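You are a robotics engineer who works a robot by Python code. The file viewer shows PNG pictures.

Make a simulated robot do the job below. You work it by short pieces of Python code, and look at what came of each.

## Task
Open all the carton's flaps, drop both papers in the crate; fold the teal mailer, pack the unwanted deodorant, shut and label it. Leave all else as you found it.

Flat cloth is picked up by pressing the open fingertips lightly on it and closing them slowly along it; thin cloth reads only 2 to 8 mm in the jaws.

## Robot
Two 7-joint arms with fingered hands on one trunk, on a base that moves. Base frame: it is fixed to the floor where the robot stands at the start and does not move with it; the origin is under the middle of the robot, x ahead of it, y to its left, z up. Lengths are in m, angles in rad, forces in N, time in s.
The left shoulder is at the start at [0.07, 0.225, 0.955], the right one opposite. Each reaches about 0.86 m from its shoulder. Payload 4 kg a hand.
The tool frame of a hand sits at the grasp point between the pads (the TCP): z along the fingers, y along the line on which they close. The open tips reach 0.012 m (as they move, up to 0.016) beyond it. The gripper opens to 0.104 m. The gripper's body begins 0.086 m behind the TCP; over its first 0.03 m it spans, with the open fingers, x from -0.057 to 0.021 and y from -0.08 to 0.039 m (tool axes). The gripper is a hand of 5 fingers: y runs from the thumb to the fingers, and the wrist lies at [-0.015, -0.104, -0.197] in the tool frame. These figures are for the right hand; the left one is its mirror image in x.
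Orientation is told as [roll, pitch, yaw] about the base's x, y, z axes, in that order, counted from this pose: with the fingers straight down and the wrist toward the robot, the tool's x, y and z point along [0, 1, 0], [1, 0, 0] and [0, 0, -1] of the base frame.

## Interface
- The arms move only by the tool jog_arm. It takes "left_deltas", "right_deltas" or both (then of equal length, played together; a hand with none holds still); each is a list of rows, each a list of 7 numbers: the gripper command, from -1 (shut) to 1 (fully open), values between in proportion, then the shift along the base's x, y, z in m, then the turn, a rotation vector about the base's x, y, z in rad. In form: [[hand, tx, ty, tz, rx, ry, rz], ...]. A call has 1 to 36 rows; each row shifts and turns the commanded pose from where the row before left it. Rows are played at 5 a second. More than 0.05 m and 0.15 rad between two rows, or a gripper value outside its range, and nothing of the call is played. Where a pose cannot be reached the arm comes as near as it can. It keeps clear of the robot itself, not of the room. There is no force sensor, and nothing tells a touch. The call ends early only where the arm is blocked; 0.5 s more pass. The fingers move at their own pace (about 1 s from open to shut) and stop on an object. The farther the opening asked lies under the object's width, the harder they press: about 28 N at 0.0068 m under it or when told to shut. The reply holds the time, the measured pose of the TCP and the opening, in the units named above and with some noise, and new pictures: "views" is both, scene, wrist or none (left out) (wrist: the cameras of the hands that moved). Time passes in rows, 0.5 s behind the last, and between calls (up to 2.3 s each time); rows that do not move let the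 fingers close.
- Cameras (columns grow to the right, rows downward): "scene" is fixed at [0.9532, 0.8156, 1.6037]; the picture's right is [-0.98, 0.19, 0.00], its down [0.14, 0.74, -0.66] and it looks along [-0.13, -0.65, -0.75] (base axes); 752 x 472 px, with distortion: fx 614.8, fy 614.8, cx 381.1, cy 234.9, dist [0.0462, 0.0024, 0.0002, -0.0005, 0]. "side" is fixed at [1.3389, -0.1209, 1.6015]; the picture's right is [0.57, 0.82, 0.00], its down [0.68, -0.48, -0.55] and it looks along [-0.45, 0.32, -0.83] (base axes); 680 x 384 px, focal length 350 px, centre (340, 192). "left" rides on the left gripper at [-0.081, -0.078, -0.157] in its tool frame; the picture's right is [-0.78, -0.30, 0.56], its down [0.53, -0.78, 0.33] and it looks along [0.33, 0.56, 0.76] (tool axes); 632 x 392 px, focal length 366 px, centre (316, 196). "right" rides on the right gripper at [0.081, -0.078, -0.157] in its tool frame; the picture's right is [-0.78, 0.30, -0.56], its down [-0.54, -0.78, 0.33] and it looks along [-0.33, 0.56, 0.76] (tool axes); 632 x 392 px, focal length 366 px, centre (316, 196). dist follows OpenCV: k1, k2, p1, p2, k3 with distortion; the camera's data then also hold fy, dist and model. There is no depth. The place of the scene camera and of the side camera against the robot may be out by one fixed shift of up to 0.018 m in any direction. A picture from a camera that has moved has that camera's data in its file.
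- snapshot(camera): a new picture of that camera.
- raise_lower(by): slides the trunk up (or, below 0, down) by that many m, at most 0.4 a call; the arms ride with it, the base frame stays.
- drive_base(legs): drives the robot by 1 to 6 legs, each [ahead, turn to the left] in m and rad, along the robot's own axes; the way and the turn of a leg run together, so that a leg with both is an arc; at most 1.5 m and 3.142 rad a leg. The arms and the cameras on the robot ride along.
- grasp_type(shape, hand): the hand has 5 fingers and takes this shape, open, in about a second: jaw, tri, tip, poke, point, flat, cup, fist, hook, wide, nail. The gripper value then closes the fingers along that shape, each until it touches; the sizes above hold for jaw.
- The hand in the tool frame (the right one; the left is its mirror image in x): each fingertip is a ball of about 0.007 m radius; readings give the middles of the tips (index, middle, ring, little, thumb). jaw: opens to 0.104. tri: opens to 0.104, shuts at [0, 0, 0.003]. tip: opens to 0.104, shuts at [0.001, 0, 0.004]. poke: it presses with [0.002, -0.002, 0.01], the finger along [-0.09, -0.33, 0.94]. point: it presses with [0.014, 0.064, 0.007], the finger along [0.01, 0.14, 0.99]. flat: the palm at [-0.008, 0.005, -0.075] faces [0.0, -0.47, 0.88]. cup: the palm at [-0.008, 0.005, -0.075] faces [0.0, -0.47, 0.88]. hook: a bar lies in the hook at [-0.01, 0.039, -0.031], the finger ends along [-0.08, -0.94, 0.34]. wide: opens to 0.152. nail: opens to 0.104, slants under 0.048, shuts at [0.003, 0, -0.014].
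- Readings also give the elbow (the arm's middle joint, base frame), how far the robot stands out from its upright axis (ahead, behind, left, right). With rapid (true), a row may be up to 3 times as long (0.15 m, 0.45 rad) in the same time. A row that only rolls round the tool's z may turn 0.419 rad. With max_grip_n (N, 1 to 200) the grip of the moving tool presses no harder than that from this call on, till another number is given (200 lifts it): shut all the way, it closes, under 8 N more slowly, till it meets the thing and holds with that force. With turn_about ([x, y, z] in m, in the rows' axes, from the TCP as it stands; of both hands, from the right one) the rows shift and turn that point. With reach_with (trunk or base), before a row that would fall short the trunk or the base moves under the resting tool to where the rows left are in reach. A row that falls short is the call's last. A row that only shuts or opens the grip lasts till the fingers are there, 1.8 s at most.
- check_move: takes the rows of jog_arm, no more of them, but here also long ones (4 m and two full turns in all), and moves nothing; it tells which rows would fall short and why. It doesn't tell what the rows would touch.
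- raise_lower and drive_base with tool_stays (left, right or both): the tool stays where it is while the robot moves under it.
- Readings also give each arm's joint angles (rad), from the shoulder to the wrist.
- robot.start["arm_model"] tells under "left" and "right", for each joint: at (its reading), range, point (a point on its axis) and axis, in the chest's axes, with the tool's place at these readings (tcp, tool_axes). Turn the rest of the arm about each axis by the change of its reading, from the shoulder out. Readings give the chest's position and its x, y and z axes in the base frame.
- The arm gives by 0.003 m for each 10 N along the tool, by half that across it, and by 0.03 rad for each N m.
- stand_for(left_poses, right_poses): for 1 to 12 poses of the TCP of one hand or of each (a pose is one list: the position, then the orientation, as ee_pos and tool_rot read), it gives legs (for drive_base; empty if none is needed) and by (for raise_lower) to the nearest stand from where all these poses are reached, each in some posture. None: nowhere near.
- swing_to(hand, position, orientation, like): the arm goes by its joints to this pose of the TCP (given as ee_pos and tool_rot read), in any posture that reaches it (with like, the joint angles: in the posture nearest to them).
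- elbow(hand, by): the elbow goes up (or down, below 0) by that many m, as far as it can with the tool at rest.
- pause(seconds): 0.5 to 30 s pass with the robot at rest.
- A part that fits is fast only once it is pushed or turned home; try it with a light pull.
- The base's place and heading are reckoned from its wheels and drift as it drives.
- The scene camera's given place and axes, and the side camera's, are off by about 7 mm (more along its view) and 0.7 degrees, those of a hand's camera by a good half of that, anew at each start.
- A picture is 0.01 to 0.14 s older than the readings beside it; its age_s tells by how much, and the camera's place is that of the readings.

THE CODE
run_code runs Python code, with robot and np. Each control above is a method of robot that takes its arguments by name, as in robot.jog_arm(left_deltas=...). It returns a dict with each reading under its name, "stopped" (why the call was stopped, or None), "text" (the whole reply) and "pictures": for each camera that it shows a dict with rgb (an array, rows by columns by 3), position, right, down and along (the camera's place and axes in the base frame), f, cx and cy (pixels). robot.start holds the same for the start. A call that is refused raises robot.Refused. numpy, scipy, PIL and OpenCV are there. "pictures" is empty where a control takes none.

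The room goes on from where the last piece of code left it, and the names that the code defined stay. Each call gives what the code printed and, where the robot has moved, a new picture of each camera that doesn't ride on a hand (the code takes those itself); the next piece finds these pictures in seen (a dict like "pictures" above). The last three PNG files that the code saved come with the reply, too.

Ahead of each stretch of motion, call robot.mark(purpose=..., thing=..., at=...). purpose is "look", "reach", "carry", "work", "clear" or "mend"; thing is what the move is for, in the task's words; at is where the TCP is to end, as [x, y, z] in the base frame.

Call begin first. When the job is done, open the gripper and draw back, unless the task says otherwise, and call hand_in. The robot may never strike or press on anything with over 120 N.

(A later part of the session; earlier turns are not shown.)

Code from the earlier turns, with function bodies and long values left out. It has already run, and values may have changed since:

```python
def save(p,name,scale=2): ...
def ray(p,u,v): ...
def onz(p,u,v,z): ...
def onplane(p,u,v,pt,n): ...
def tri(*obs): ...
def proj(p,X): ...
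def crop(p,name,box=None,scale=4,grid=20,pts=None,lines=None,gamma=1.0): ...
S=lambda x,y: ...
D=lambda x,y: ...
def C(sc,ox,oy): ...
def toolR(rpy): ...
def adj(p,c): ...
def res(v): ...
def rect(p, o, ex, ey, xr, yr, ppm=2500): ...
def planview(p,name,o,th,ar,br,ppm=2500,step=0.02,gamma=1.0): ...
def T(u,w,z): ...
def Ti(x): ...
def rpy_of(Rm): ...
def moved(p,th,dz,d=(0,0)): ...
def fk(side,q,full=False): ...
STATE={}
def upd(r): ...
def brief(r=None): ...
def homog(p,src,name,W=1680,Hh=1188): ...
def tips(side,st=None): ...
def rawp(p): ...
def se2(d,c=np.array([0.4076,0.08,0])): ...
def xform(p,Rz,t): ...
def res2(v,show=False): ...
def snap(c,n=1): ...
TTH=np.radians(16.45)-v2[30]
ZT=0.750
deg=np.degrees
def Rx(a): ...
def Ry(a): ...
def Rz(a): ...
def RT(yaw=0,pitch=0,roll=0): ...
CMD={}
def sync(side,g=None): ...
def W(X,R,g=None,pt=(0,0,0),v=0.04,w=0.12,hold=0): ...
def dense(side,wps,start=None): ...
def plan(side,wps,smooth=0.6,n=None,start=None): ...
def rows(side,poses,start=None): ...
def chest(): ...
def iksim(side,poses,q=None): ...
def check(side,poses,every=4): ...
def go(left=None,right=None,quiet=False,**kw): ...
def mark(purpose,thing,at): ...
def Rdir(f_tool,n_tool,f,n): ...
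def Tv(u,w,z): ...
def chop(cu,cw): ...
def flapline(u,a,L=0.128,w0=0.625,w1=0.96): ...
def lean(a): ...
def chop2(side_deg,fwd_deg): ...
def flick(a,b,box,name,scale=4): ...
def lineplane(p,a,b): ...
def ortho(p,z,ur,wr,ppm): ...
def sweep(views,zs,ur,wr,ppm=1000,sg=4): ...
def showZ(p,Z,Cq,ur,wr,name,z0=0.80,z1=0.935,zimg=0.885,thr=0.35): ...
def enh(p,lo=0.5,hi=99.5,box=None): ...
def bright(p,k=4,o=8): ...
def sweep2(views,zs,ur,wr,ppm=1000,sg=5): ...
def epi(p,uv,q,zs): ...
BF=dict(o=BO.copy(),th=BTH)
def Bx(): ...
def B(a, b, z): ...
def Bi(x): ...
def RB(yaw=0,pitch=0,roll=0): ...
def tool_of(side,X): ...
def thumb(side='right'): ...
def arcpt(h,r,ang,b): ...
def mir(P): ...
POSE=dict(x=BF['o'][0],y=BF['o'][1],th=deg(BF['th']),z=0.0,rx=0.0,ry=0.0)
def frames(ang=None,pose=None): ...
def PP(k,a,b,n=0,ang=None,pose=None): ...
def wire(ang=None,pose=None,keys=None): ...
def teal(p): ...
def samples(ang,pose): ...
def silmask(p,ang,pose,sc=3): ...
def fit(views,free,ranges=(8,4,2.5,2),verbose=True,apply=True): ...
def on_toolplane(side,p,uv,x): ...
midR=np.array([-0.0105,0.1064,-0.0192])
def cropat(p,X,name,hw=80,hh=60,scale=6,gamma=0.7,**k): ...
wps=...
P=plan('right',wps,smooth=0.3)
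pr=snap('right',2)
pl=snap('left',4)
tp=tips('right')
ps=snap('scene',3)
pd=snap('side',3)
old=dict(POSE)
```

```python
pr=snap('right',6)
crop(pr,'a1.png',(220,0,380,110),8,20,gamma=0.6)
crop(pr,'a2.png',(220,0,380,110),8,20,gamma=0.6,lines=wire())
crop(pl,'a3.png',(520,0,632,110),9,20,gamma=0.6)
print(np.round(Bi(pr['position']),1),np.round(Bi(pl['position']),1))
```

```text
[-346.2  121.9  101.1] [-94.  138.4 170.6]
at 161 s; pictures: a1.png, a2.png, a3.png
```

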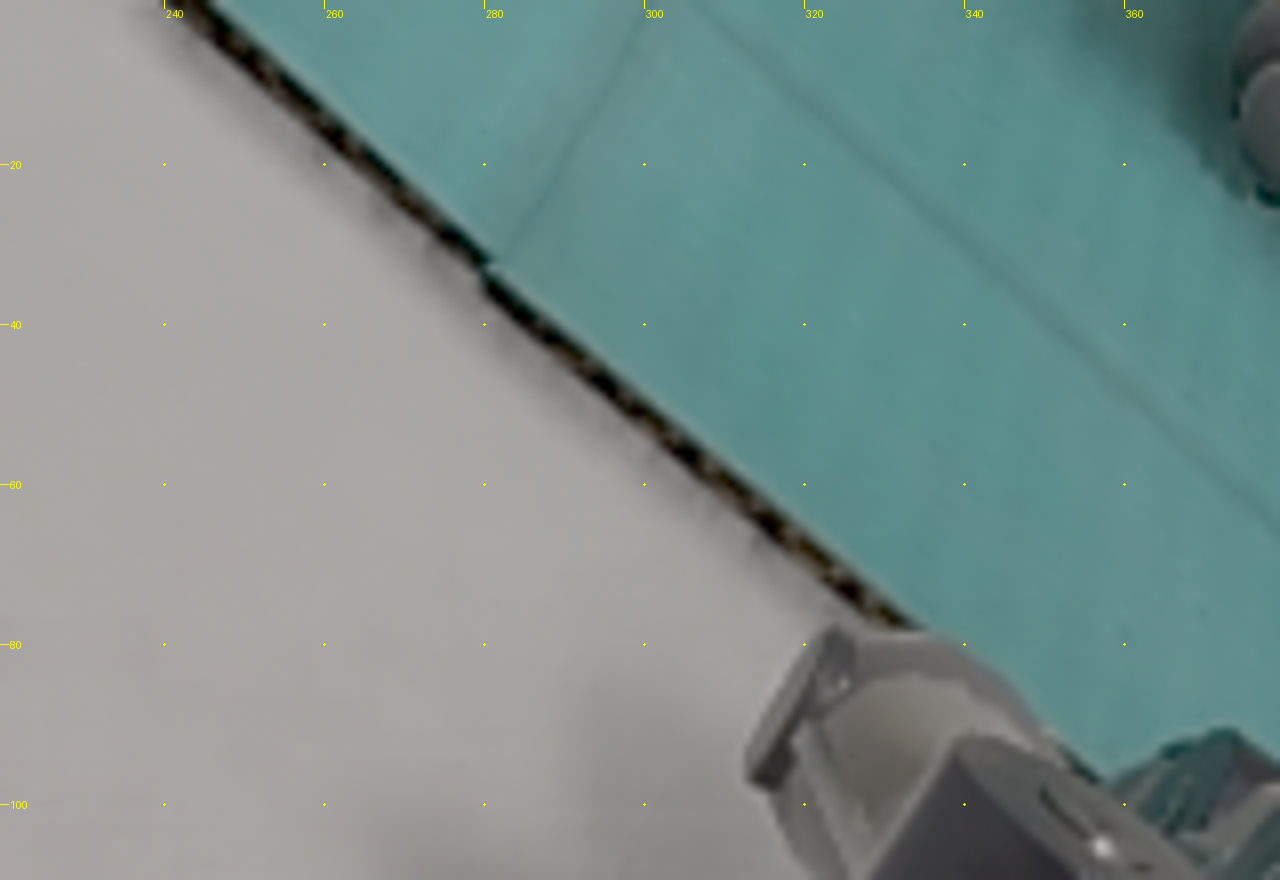

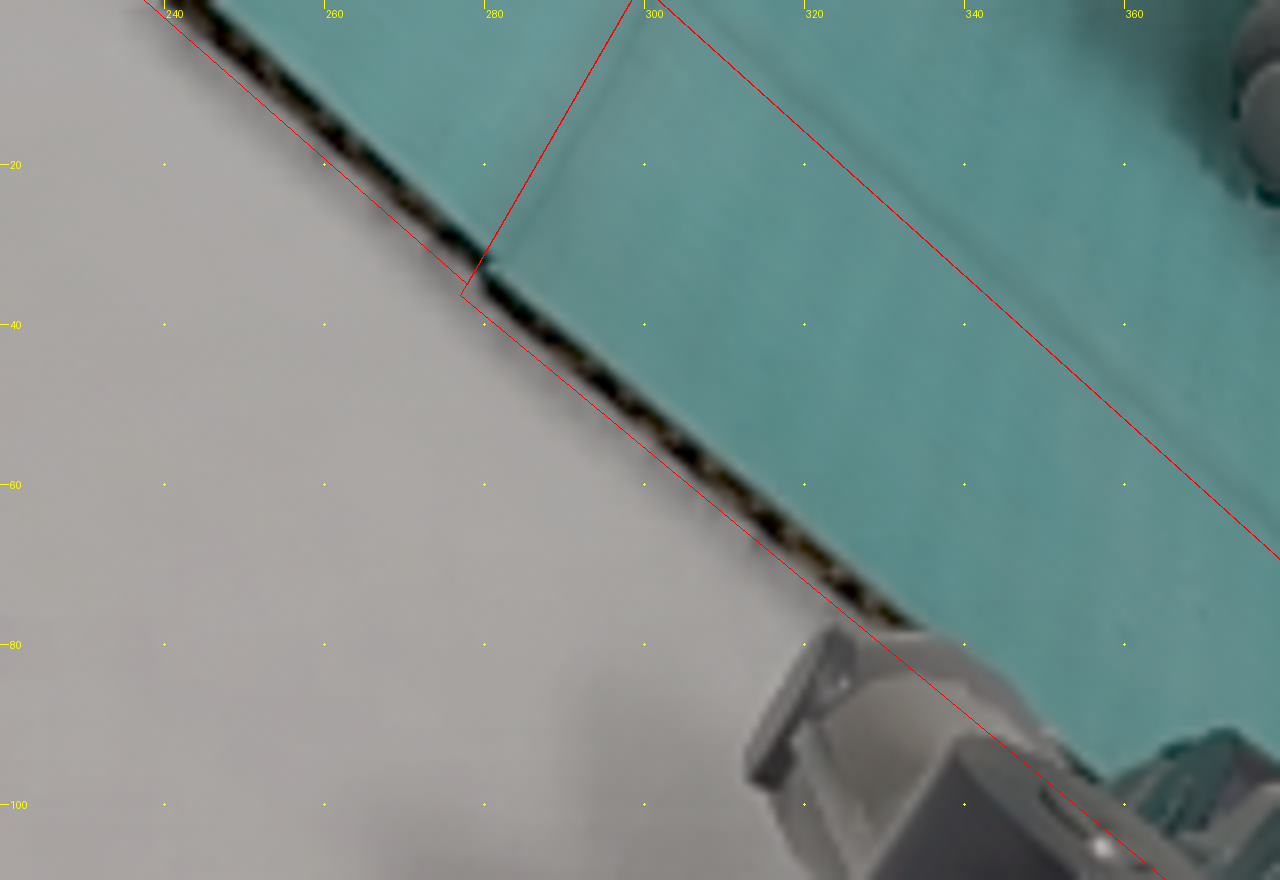

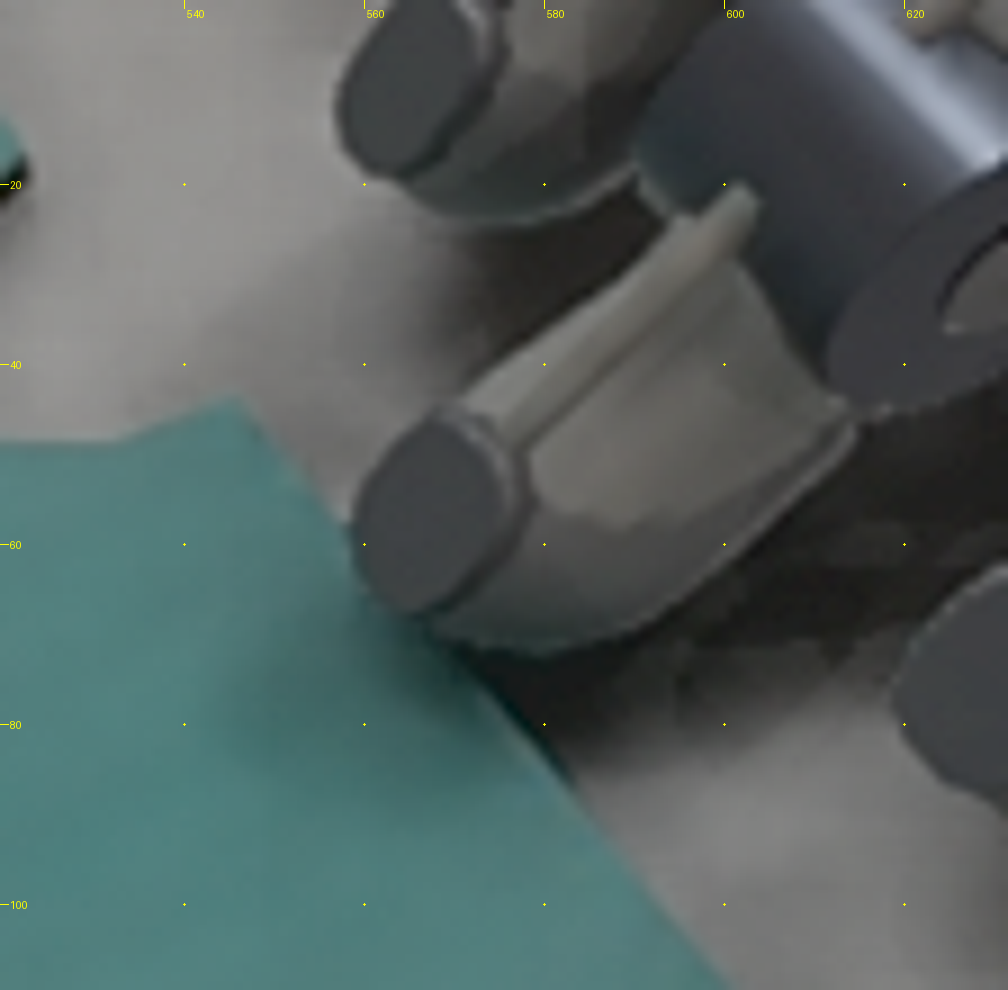

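```python
print(deg(TTH) if callable(deg) else TTH)
am=robot.start['arm_model']
for s in ['right']:
    for j in (am[s]['joints'] if isinstance(am[s],dict) and 'joints' in am[s] else []): print(j)
def dragpose(side,uc,wc,psi,dz=0.0):
    # pose of the pressing hand when the blank has been moved to (uc,wc), turned psi deg in the table frame
    X,R=CMD[side][0],CMD[side][1]
    dth=TTH+np.radians(psi)-BF['th']
    c,s=np.cos(dth),np.sin(dth); Q=np.array([[c,-s,0],[s,c,0],[0,0,1]])
    o=T(uc,wc,ZT)
    return o+Q@(X-BF['o'])+np.array([0,0,dz]),Q@R
print('left cmd',CMD['left'][0],'meas',STATE['left_ee_pos'])
Xl,Rl=dragpose('left',0.357,0.098,0,0.0015)
print(Ti(Xl))
sync('right',1.0)
idxR=np.array([0.0119,0.0955,-0.0258])
wr=[W(T(0.255,0.29,0.785),RT(0,2),pt=midR,v=0.015),W(T(0.245,0.25,0.835),RT(0,22),pt=midR,v=0.03),W(T(0.225,0.04,0.835),RT(0,22),pt=midR,v=0.035),W(T(0.192,-0.014,0.775),RT(0,8),pt=idxR,v=0.02)]
Pr=plan('right',wr)
X0,R0=CMD['left'][0],CMD['left'][1]
wl_=[W(X0+[0,0,0.0015],R0,hold=2),W(Xl,Rl,v=0.012)]
Pl=plan('left',wl_)
print(len(Pr),len(Pl))
check('right',Pr,3); check('left',Pl,4)
```

```text
16.69937400627865
left cmd [0.898  0.1403 0.7595] meas [0.9026, 0.1393, 0.7659]
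[0.3559 0.1706 0.761 ]
20 19
0 tcp [0.174 0.315 0.719] elbow [-0.086  0.047  1.011] wrist [0.032 0.309 0.892] q [-0.02  0.49 -1.38  1.73 -0.83 -1.09  1.6 ] err 0.0002
3 tcp [0.147 0.296 0.779] elbow [-0.076  0.005  1.033] wrist [0.057 0.281 0.983] q [ 0.05  0.62 -1.33  2.07 -0.36 -1.25  1.25] err 0.0000
6 tcp [0.138 0.25  0.853] elbow [-0.045 -0.033  1.06 ] wrist [0.112 0.235 1.075] q [ 0.19  0.73 -1.17  2.31  0.21 -1.54  1.06] err 0.0000
9 tcp [0.129 0.154 0.857] elbow [-0.08  -0.101  1.143] wrist [0.106 0.139 1.079] q [ 0.16  1.07 -1.05  2.34  0.39 -1.27  1.  ] err 0.0000
12 tcp [0.119 0.058 0.854] elbow [-0.106 -0.135  1.233] wrist [0.095 0.043 1.076] q [ 0.12  1.37 -1.    2.25  0.54 -0.91  0.91] err 0.0000
15 tcp [0.105 0.011 0.809] elbow [-0.118 -0.136  1.248] wrist [ 0.055 -0.004  1.026] q [-0.02  1.43 -1.03  2.08  0.26 -0.58  1.08] err 0.0000
18 tcp [ 0.094 -0.024  0.765] elbow [-0.13  -0.13   1.232] wrist [ 0.02  -0.039  0.975] q [-0.21  1.38 -0.95  1.88 -0.2  -0.36  1.44] err 0.0000
19 tcp [ 0.094 -0.026  0.763] elbow [-0.131 -0.129  1.23 ] wrist [ 0.018 -0.041  0.973] q [-0.22  1.37 -0.94  1.87 -0.22 -0.35  1.46] err 0.0001
20 rows; every row is in reach
right fingertips at the last pose, as now bent (base frame): [[0.778, -0.259, 0.774], [0.794, -0.278, 0.768], [0.792, -0.302, 0.773], [0.78, -0.328, 0.788], [0.735, -0.242, 0.802]]
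0 tcp [0.42  0.333 0.76 ] elbow [0.296 0.679 1.103] wrist [0.427 0.438 0.957] q [ 0.83  0.41 -1.52  1.19  1.42 -0.54 -0.67] err 0.0001
4 tcp [0.413 0.313 0.761] elbow [0.297 0.666 1.102] wrist [0.419 0.419 0.958] q [ 0.84  0.37 -1.54  1.19  1.36 -0.54 -0.59] err 0.0002
8 tcp [0.395 0.269 0.761] elbow [0.296 0.632 1.096] wrist [0.4   0.374 0.958] q [ 0.84  0.27 -1.56  1.16  1.23 -0.53 -0.42] err 0.0002
12 tcp [0.377 0.224 0.761] elbow [0.29  0.596 1.091] wrist [0.381 0.33  0.958] q [ 0.83  0.15 -1.57  1.1   1.13 -0.54 -0.3 ] err 0.0002
16 tcp [0.36  0.18  0.761] elbow [0.28  0.556 1.087] wrist [0.362 0.285 0.958] q [ 0.82  0.03 -1.57  1.    1.06 -0.54 -0.22] err 0.0002
18 tcp [0.356 0.171 0.761] elbow [0.277 0.547 1.087] wrist [0.358 0.276 0.958] q [ 0.82 -0.   -1.57  0.98  1.05 -0.54 -0.2 ] err 0.0000
19 rows; every row is in reach
left fingertips at the last pose, as now bent (base frame): [[0.887, -0.056, 0.757], [0.903, -0.051, 0.757], [0.918, -0.045, 0.761], [0.933, -0.04, 0.774], [0.875, -0.012, 0.758]]
at 161 s; pictures: scene, side
```

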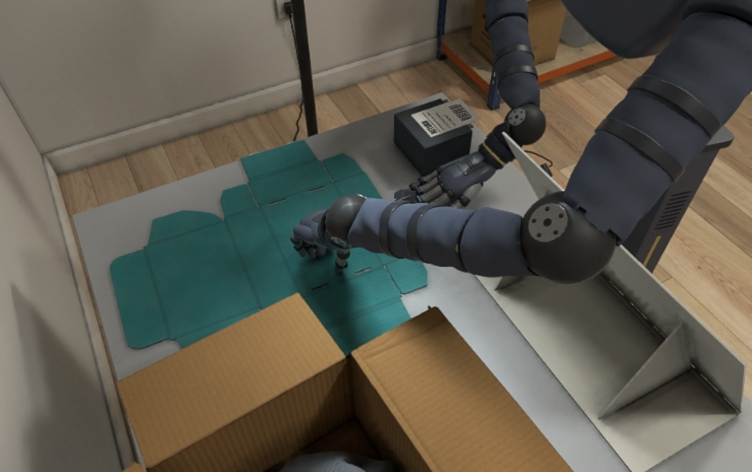

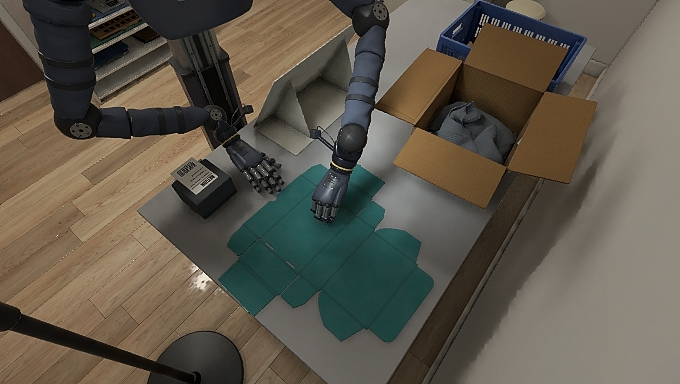

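```python
Xl,Rl=dragpose('left',0.360,0.096,0,0.0015)
Pl=plan('left',[W(X0+[0,0,0.0015],R0,hold=2),W(Xl,Rl,v=0.012)])
mark('carry','teal mailer blank, to the table edge',Xl)
r=go(left=Pl,right=Pr)
ps=snap('scene',3); pd=snap('side',3); pr=snap('right',3); pl=snap('left',3)
o=T(0.357,0.098,0); POSE.update(x=o[0],y=o[1],th=np.degrees(TTH))
fit([ps,pd],['x','y','th'],ranges=(12,6,3,2))
crop(ps,'a1.png',(130,60,530,340),4,50,lines=wire())
crop(pd,'a2.png',(130,130,430,384),4,50,lines=wire())
crop(pr,'a3.png',None,2,50,gamma=0.7,lines=wire())
print('tips B R',np.round([Bi(t) for t in tips('right')],1));print('tips B L',np.round([Bi(t) for t in tips('left')],1))
```

```text
left at T [0.3596 0.1679 0.7648] err mm [ 0.8 -0.5  3.8] rot err [ 0.005 -0.003 -1.209] gap 0.0317 elbow [0.279 0.546 1.087] q [0.834, -0.007, -1.574, 0.976, 1.049, -0.546, -0.202]
right at T [ 0.0931 -0.0253  0.7626] err mm [-0.9  0.3 -0.1] rot err [-0.16  -0.052 -1.192] gap 0.0002 elbow [-0.132 -0.127  1.231] q [-0.237, 1.377, -0.927, 1.873, -0.258, -0.351, 1.487]
t 165.3 chest z 1.3116
n {'F': 1, 'L3': 18, 'tuck': 10, 'FR': 2, 'KR': 2, 'R3': 1, 'lid': 1} med res 0.53
{'x': 0.885, 'y': -0.0975, 'th': 14.9} centre T [0.3396 0.1091 0.    ]
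tips B R [[-191.  -225.4   32.2]
 [-208.3 -244.3   28.4]
 [-231.8 -244.4   35.9]
 [-258.1 -233.3   52.1]
 [-177.3 -178.    51.2]]
tips B L [[-4.2 54.1 11.1]
 [ 3.4 38.5 10.8]
 [10.  24.8 14.4]
 [16.2  8.5 27.2]
 [36.9 70.9 12. ]]
at 165 s; pictures: scene, side, a1.png, a2.png, a3.png
```

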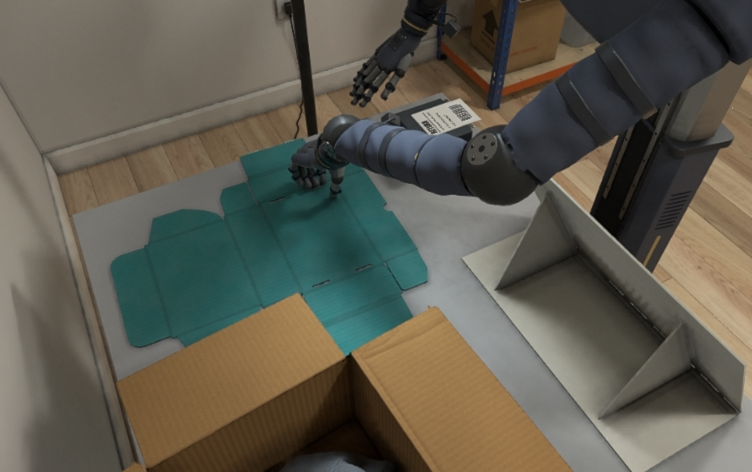

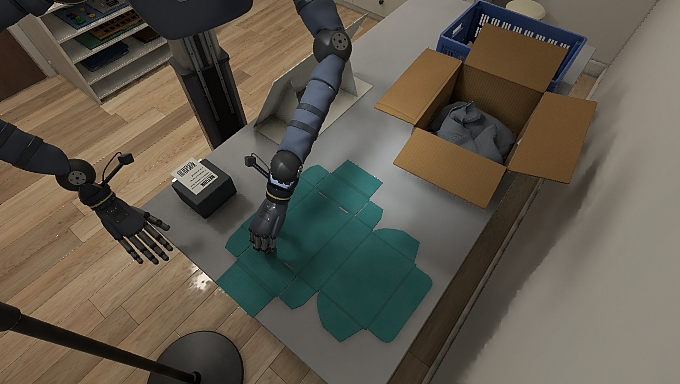

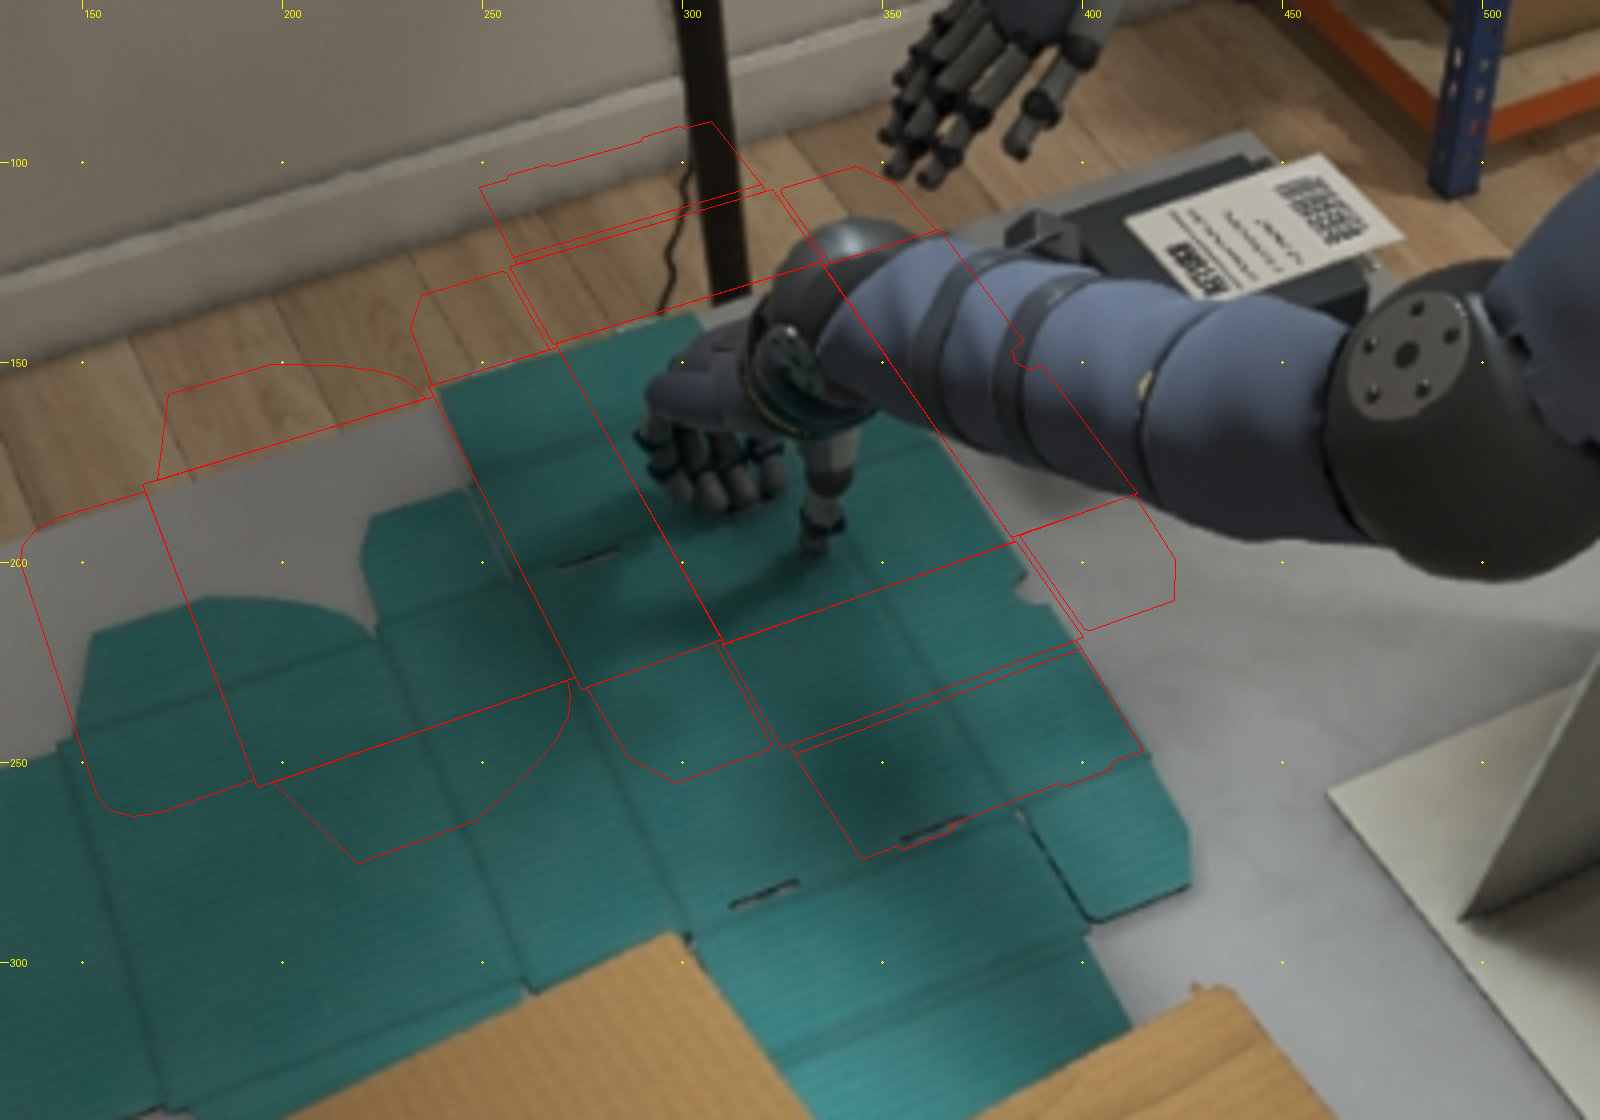

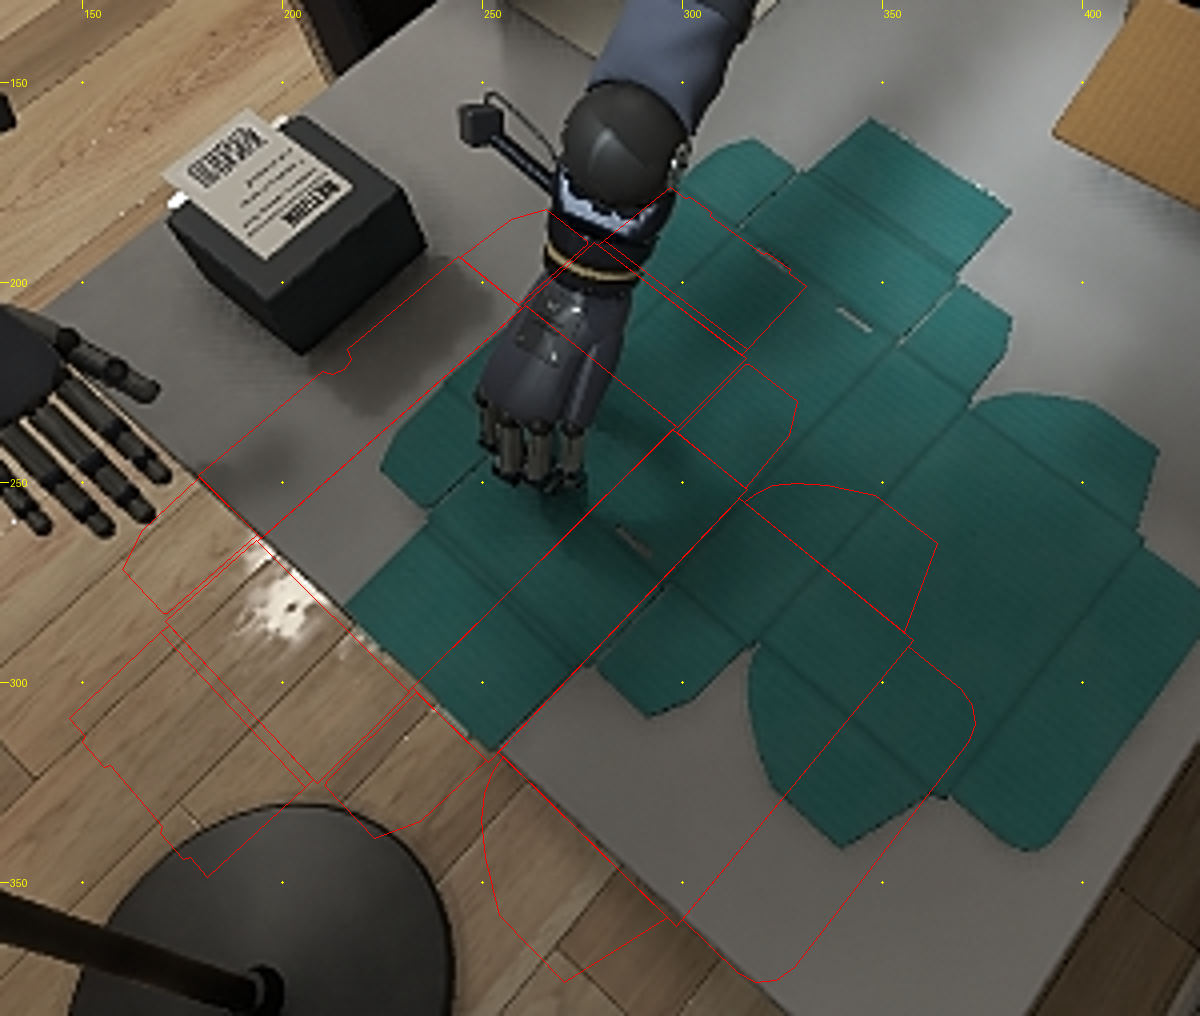

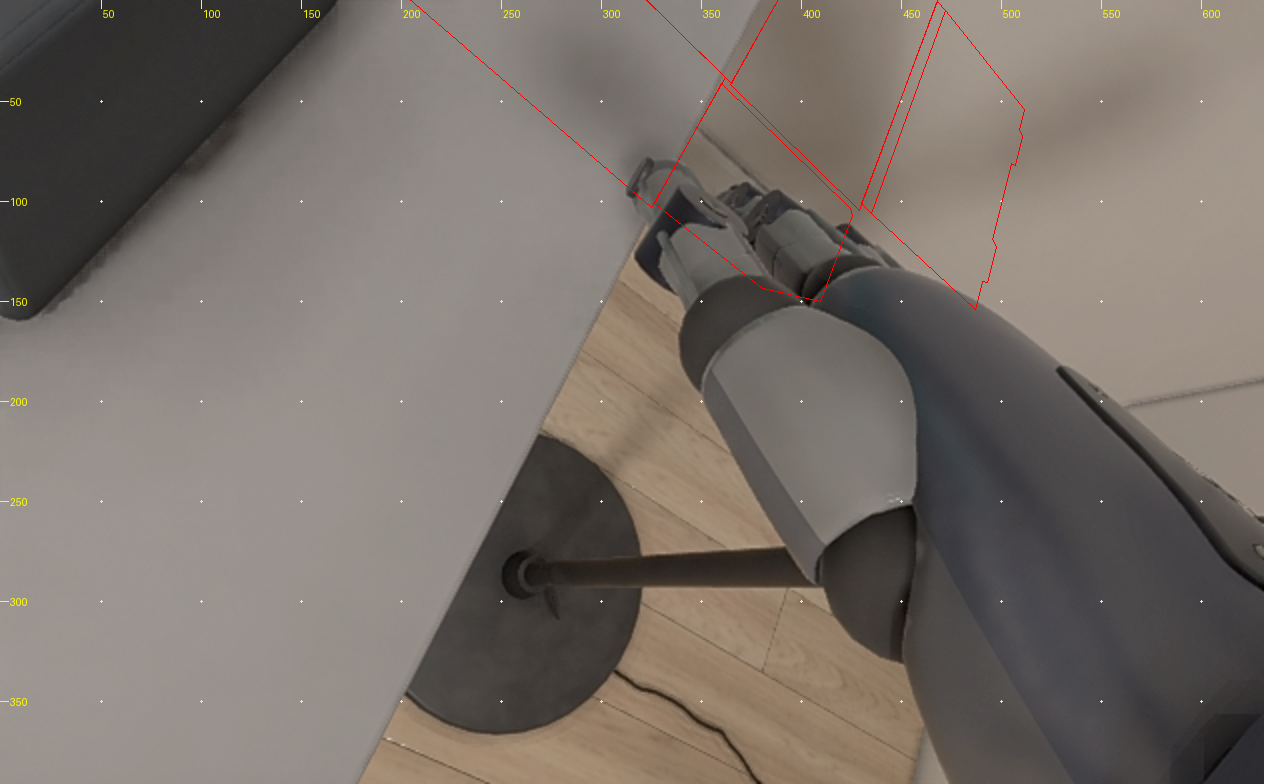

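```python
import types
used=set()
def names(co):
    s=set(co.co_names)
    for c in co.co_consts:
        if isinstance(c,types.CodeType): s|=names(c)
    return s
import dis
def gl(co):
    s={i.argval for i in dis.get_instructions(co) if i.opname=='LOAD_GLOBAL'}
    for c in co.co_consts:
        if isinstance(c,types.CodeType): s|=gl(c)
    return s
G=globals()
uu={}
for k,f in list(G.items()):
    if isinstance(f,types.FunctionType) and f.__globals__ is G:
        for n in gl(f.__code__):
            if n in G and not isinstance(G[n],(types.FunctionType,types.ModuleType)): uu.setdefault(n,[]).append(k)
print(uu)
R0=np.array([[0,1,0],[1,0,0],[0,0,-1.]])
POSE.update(x=0.9167,y=0.07016,th=14.045)
ps=snap('scene',3); pd=snap('side',3); pr=snap('right',3); pl=snap('left',4)
fit([ps,pd],['x','y','th'])
print('tips B L',np.round([Bi(t) for t in tips('left')],1)); print(STATE['left_fingertips'])
crop(pl,'a1.png',None,2,50,gamma=0.7,lines=wire())
crop(pl,'a2.png',(220,180,380,360),6,20,gamma=0.6)
```

```text
{'Rot': ['toolR', 'adj', 'rpy_of', 'moved', 'fk', 'se2', 'Rx', 'Ry', 'Rz', 'dense', 'plan', 'rows', 'iksim', 'go', 'frames'], 'R0': ['toolR', 'rpy_of', 'RT', 'RB'], 'obs': ['res', 'res2'], 'known': ['res', 'res2'], 'flat': ['res', 'res2'], 'cams': ['res', 'res2'], 'flat2': ['res', 'res2'], 'P0': ['res'], 'FIX': ['snap'], 'robot': ['snap', 'check', 'go', 'mark'], 'CAL': ['snap'], 'TW': ['T', 'Ti', 'Tv', 'ortho', 'f'], 'TU': ['T', 'Ti', 'Tv', 'ortho', 'f'], 'TO': ['T', 'Ti', 'f'], 'EZ': ['T', 'Tv', 'B'], 'AM': ['fk', 'iksim'], 'STATE': ['upd', 'brief', 'tips', 'sync', 'chest', 'iksim', 'go', 'tool_of', 'on_toolplane'], 'V': ['res2'], 'kst': ['res2'], 'TTH': ['RT', 'dragpose'], 'deg': ['RT', 'RB'], 'CMD': ['sync', 'dense', 'rows', 'go', 'dragpose'], 'Slerp': ['plan'], 'rad':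 ['flapline', 'lean', 'chop2', 'arcpt', 'frames', 'fit'], 'BF': ['Bx', 'B', 'Bi', 'RB', 'fit', 'dragpose'], 'ZT': ['B', 'Bi', 'frames', 'fit', 'dragpose'], 'ANG': ['frames', 'fit'], 'PAN': ['frames', 'wire'], 'POSE': ['frames', 'fit'], 'SAMP': ['samples', 'fit']}
n {'F': 52, 'FL': 36, 'FR': 22, 'KR': 36, 'L3': 49, 'R3': 72, 'lid': 9, 'DL': 35, 'DR': 60, 'tuck': 86, 'KL': 18, 'L1': 1} med res 0.27
{'x': 0.9159, 'y': 0.0646, 'th': 14.6} centre T [0.4159 0.2555 0.    ]
tips B L [[ -55.8 -112.4   11.2]
 [ -38.5 -110.7   11. ]
 [ -23.4 -109.4   14.7]
 [  -6.  -109.3   27.6]
 [ -57.   -68.    11.9]]
[[-0.0063, 0.0221, 0.0036], [0.011, 0.0231, 0.0039], [0.0262, 0.0241, 0.0003], [0.0435, 0.0267, -0.0125], [-0.0007, -0.0219, 0.0029]]
at 165 s; pictures: a1.png, a2.png
```

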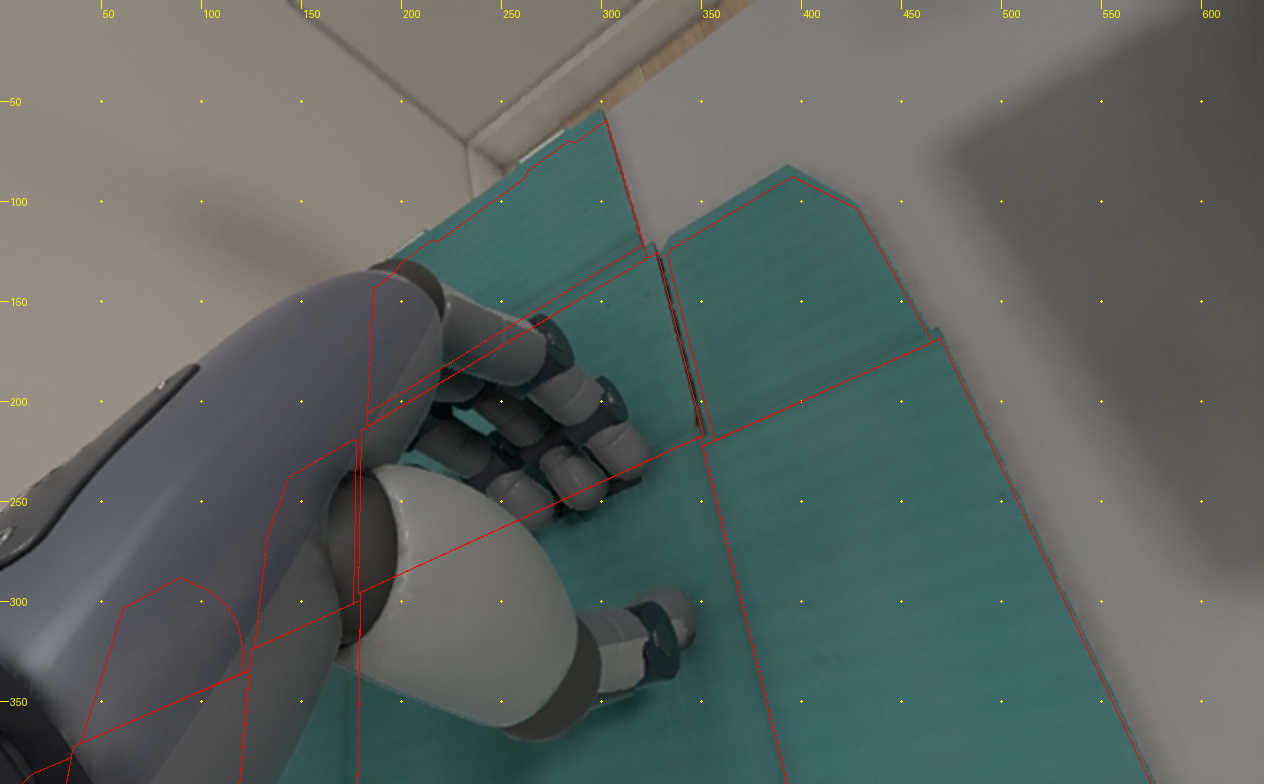

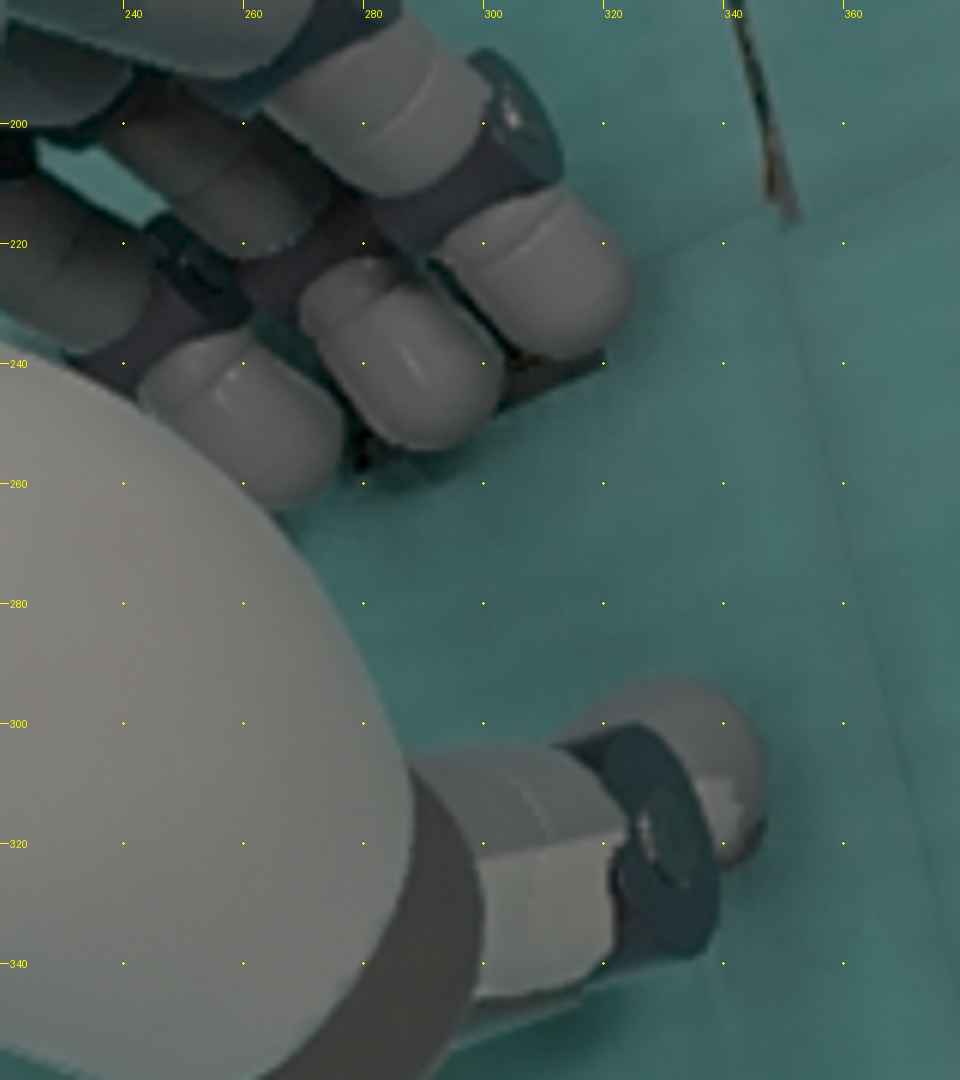

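```python
thL=np.array([0,-0.06,0.002])
Xc,Rc=CMD['left'][0],CMD['left'][1]
Rh=RB(-110,-1)
Pl=plan('left',[W(Xc+[0,0,0.022],Rc,v=0.015,g=-0.2),W(B(33,110,24),Rh,pt=thL,g=1.0,v=0.04),W(B(33,110,17),Rh,pt=thL,v=0.01)])
print(len(Pl)); check('left',Pl,3)
mark('mend','teal mailer floor, new hold',Pl[-1][0])
r=go(left=Pl,max_grip_n=40)
pl=snap('left',4)
print('tips B L',np.round([Bi(t) for t in tips('left')],1)); print(STATE['left_fingertips'])
crop(pl,'a1.png',None,2,50,gamma=0.7,lines=wire(),pts=[tips('left')[4],B(33,110,2.4)])
```

```text
9
0 tcp [0.359 0.169 0.763] elbow [0.278 0.544 1.089] wrist [0.361 0.274 0.96 ] q [ 0.83 -0.01 -1.57  0.96  1.07 -0.54 -0.22] err 0.0001
3 tcp [0.38  0.208 0.781] elbow [0.3   0.58  1.104] wrist [0.398 0.313 0.978] q [ 0.89  0.11 -1.57  1.04  1.35 -0.59 -0.56] err 0.0000
6 tcp [0.426 0.3   0.776] elbow [0.306 0.616 1.107] wrist [0.478 0.396 0.971] q [ 0.89  0.22 -1.43  0.89  1.76 -0.87 -1.36] err 0.0001
8 tcp [0.43  0.309 0.77 ] elbow [0.305 0.613 1.106] wrist [0.485 0.403 0.965] q [ 0.88  0.21 -1.42  0.84  1.78 -0.9  -1.44] err 0.0000
9 rows; every row is in reach
left fingertips at the last pose, as now bent (base frame): [[0.906, 0.098, 0.766], [0.923, 0.095, 0.766], [0.939, 0.093, 0.77], [0.954, 0.09, 0.784], [0.915, 0.141, 0.767]]
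left at T [0.4294 0.3083 0.7712] err mm [-0.9 -0.6  1.2] rot err [-0.004 -0.005  0.007] gap 0.0971 elbow [0.301 0.62  1.099] q [0.853, 0.223, -1.365, 0.88, 1.721, -0.909, -1.412]
t 167.4 chest z 1.3112
tips B L [[-13.2   0.3  19.2]
 [  1.9  -5.7  18.2]
 [ 17.4 -11.2  21.5]
 [ 33.7 -13.2  40.6]
 [ 31.3 108.8  17.7]]
[[-0.0055, 0.0582, 0.0032], [0.0107, 0.0587, 0.0043], [0.0272, 0.0588, 0.0011], [0.0433, 0.0556, -0.018], [0.0, -0.059, 0.0023]]
at 168 s; pictures: scene, side, a1.png
```

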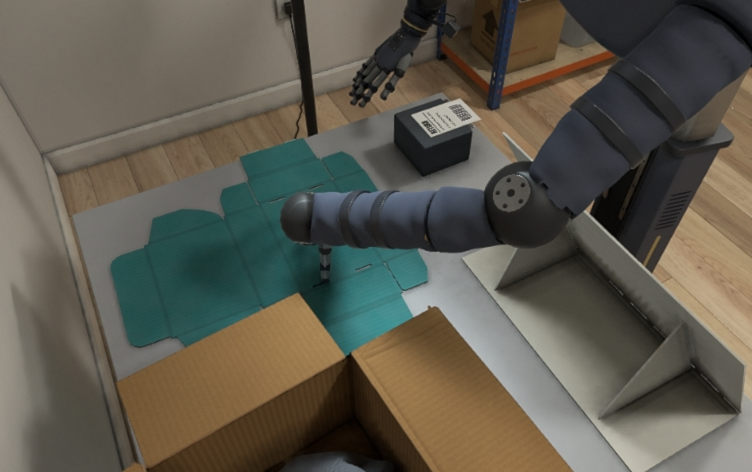

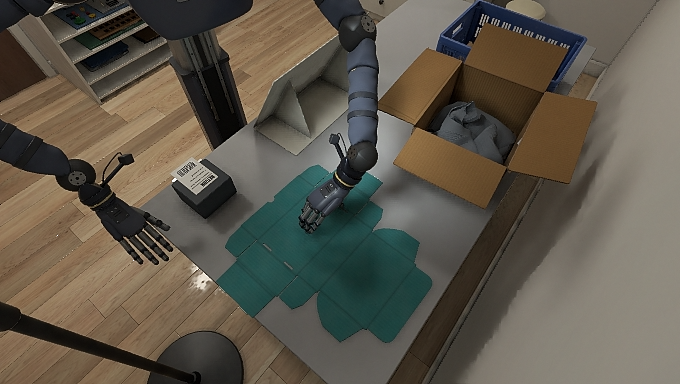

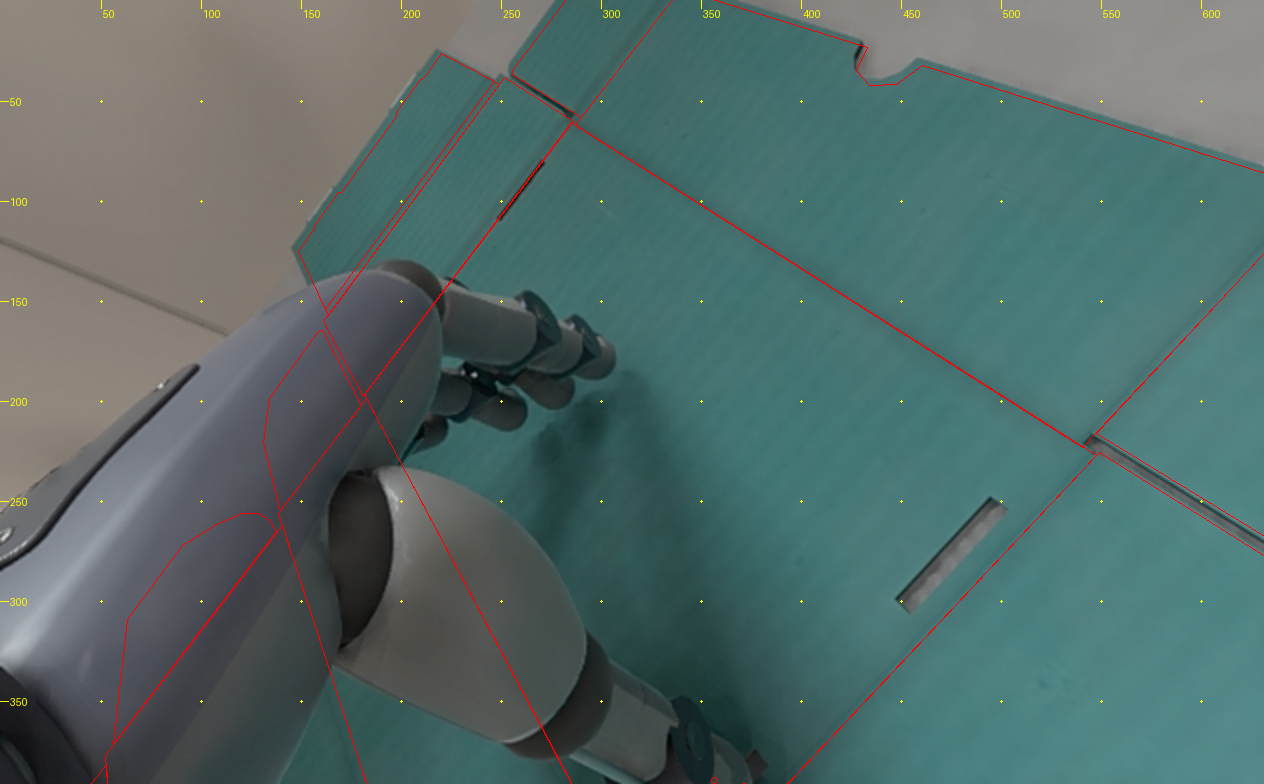

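```python
sync('left',1.0)
Pl=plan('left',[W(B(33,112,12),Rh,pt=thL,v=0.005),W(B(33,112,4.3),Rh,pt=thL,v=0.004,hold=1)])
mark('reach','teal mailer floor',Pl[-1][0])
r=go(left=Pl)
print('tips B L',np.round([Bi(t) for t in tips('left')],1))
Xl,Rl=dragpose('left',0.334,0.096,0,0)
Xc,Rc=CMD['left'][0],CMD['left'][1]
from scipy.spatial.transform import Rotation as _Ro
fr=0.25
Xm=Xc+fr*(Xl-Xc); Rm=_Ro.from_rotvec(fr*_Ro.from_matrix(Rl@Rc.T).as_rotvec()).as_matrix()@Rc
Pl=plan('left',[W(Xm,Rm,v=0.009)])
mark('carry','teal mailer blank, to the table edge',Xl)
r=go(left=Pl)
pl=snap('left',4); ps=snap('scene',3); pd=snap('side',3)
print(STATE['left_fingertips'])
crop(pl,'a1.png',None,2,50,gamma=0.7,lines=wire())
```

```text
left at T [0.431  0.3084 0.7626] err mm [ 1.1 -1.9  5.3] rot err [-0.011 -0.004 -0.007] gap 0.0966 elbow [0.301 0.606 1.099] q [0.845, 0.192, -1.344, 0.801, 1.742, -0.93, -1.485]
t 169.5 chest z 1.3112
tips B L [[-12.3   0.8  11. ]
 [  3.7  -5.9  11.4]
 [ 18.1 -11.1  13.3]
 [ 34.4 -13.2  32.4]
 [ 33.7 108.7   8.6]]
left at T [0.4123 0.2707 0.7625] err mm [2.8 0.7 5.2] rot err [-0.007 -0.004 -0.003] gap 0.0938 elbow [0.3   0.585 1.097] q [0.853, 0.122, -1.4, 0.799, 1.723, -0.869, -1.398]
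t 171.6 chest z 1.3117
[[-0.0055, 0.0582, 0.0032], [0.0114, 0.0612, 0.0031], [0.0272, 0.0588, 0.0011], [0.0433, 0.0556, -0.018], [-0.0008, -0.0573, 0.001]]
at 173 s; pictures: scene, side, a1.png
```

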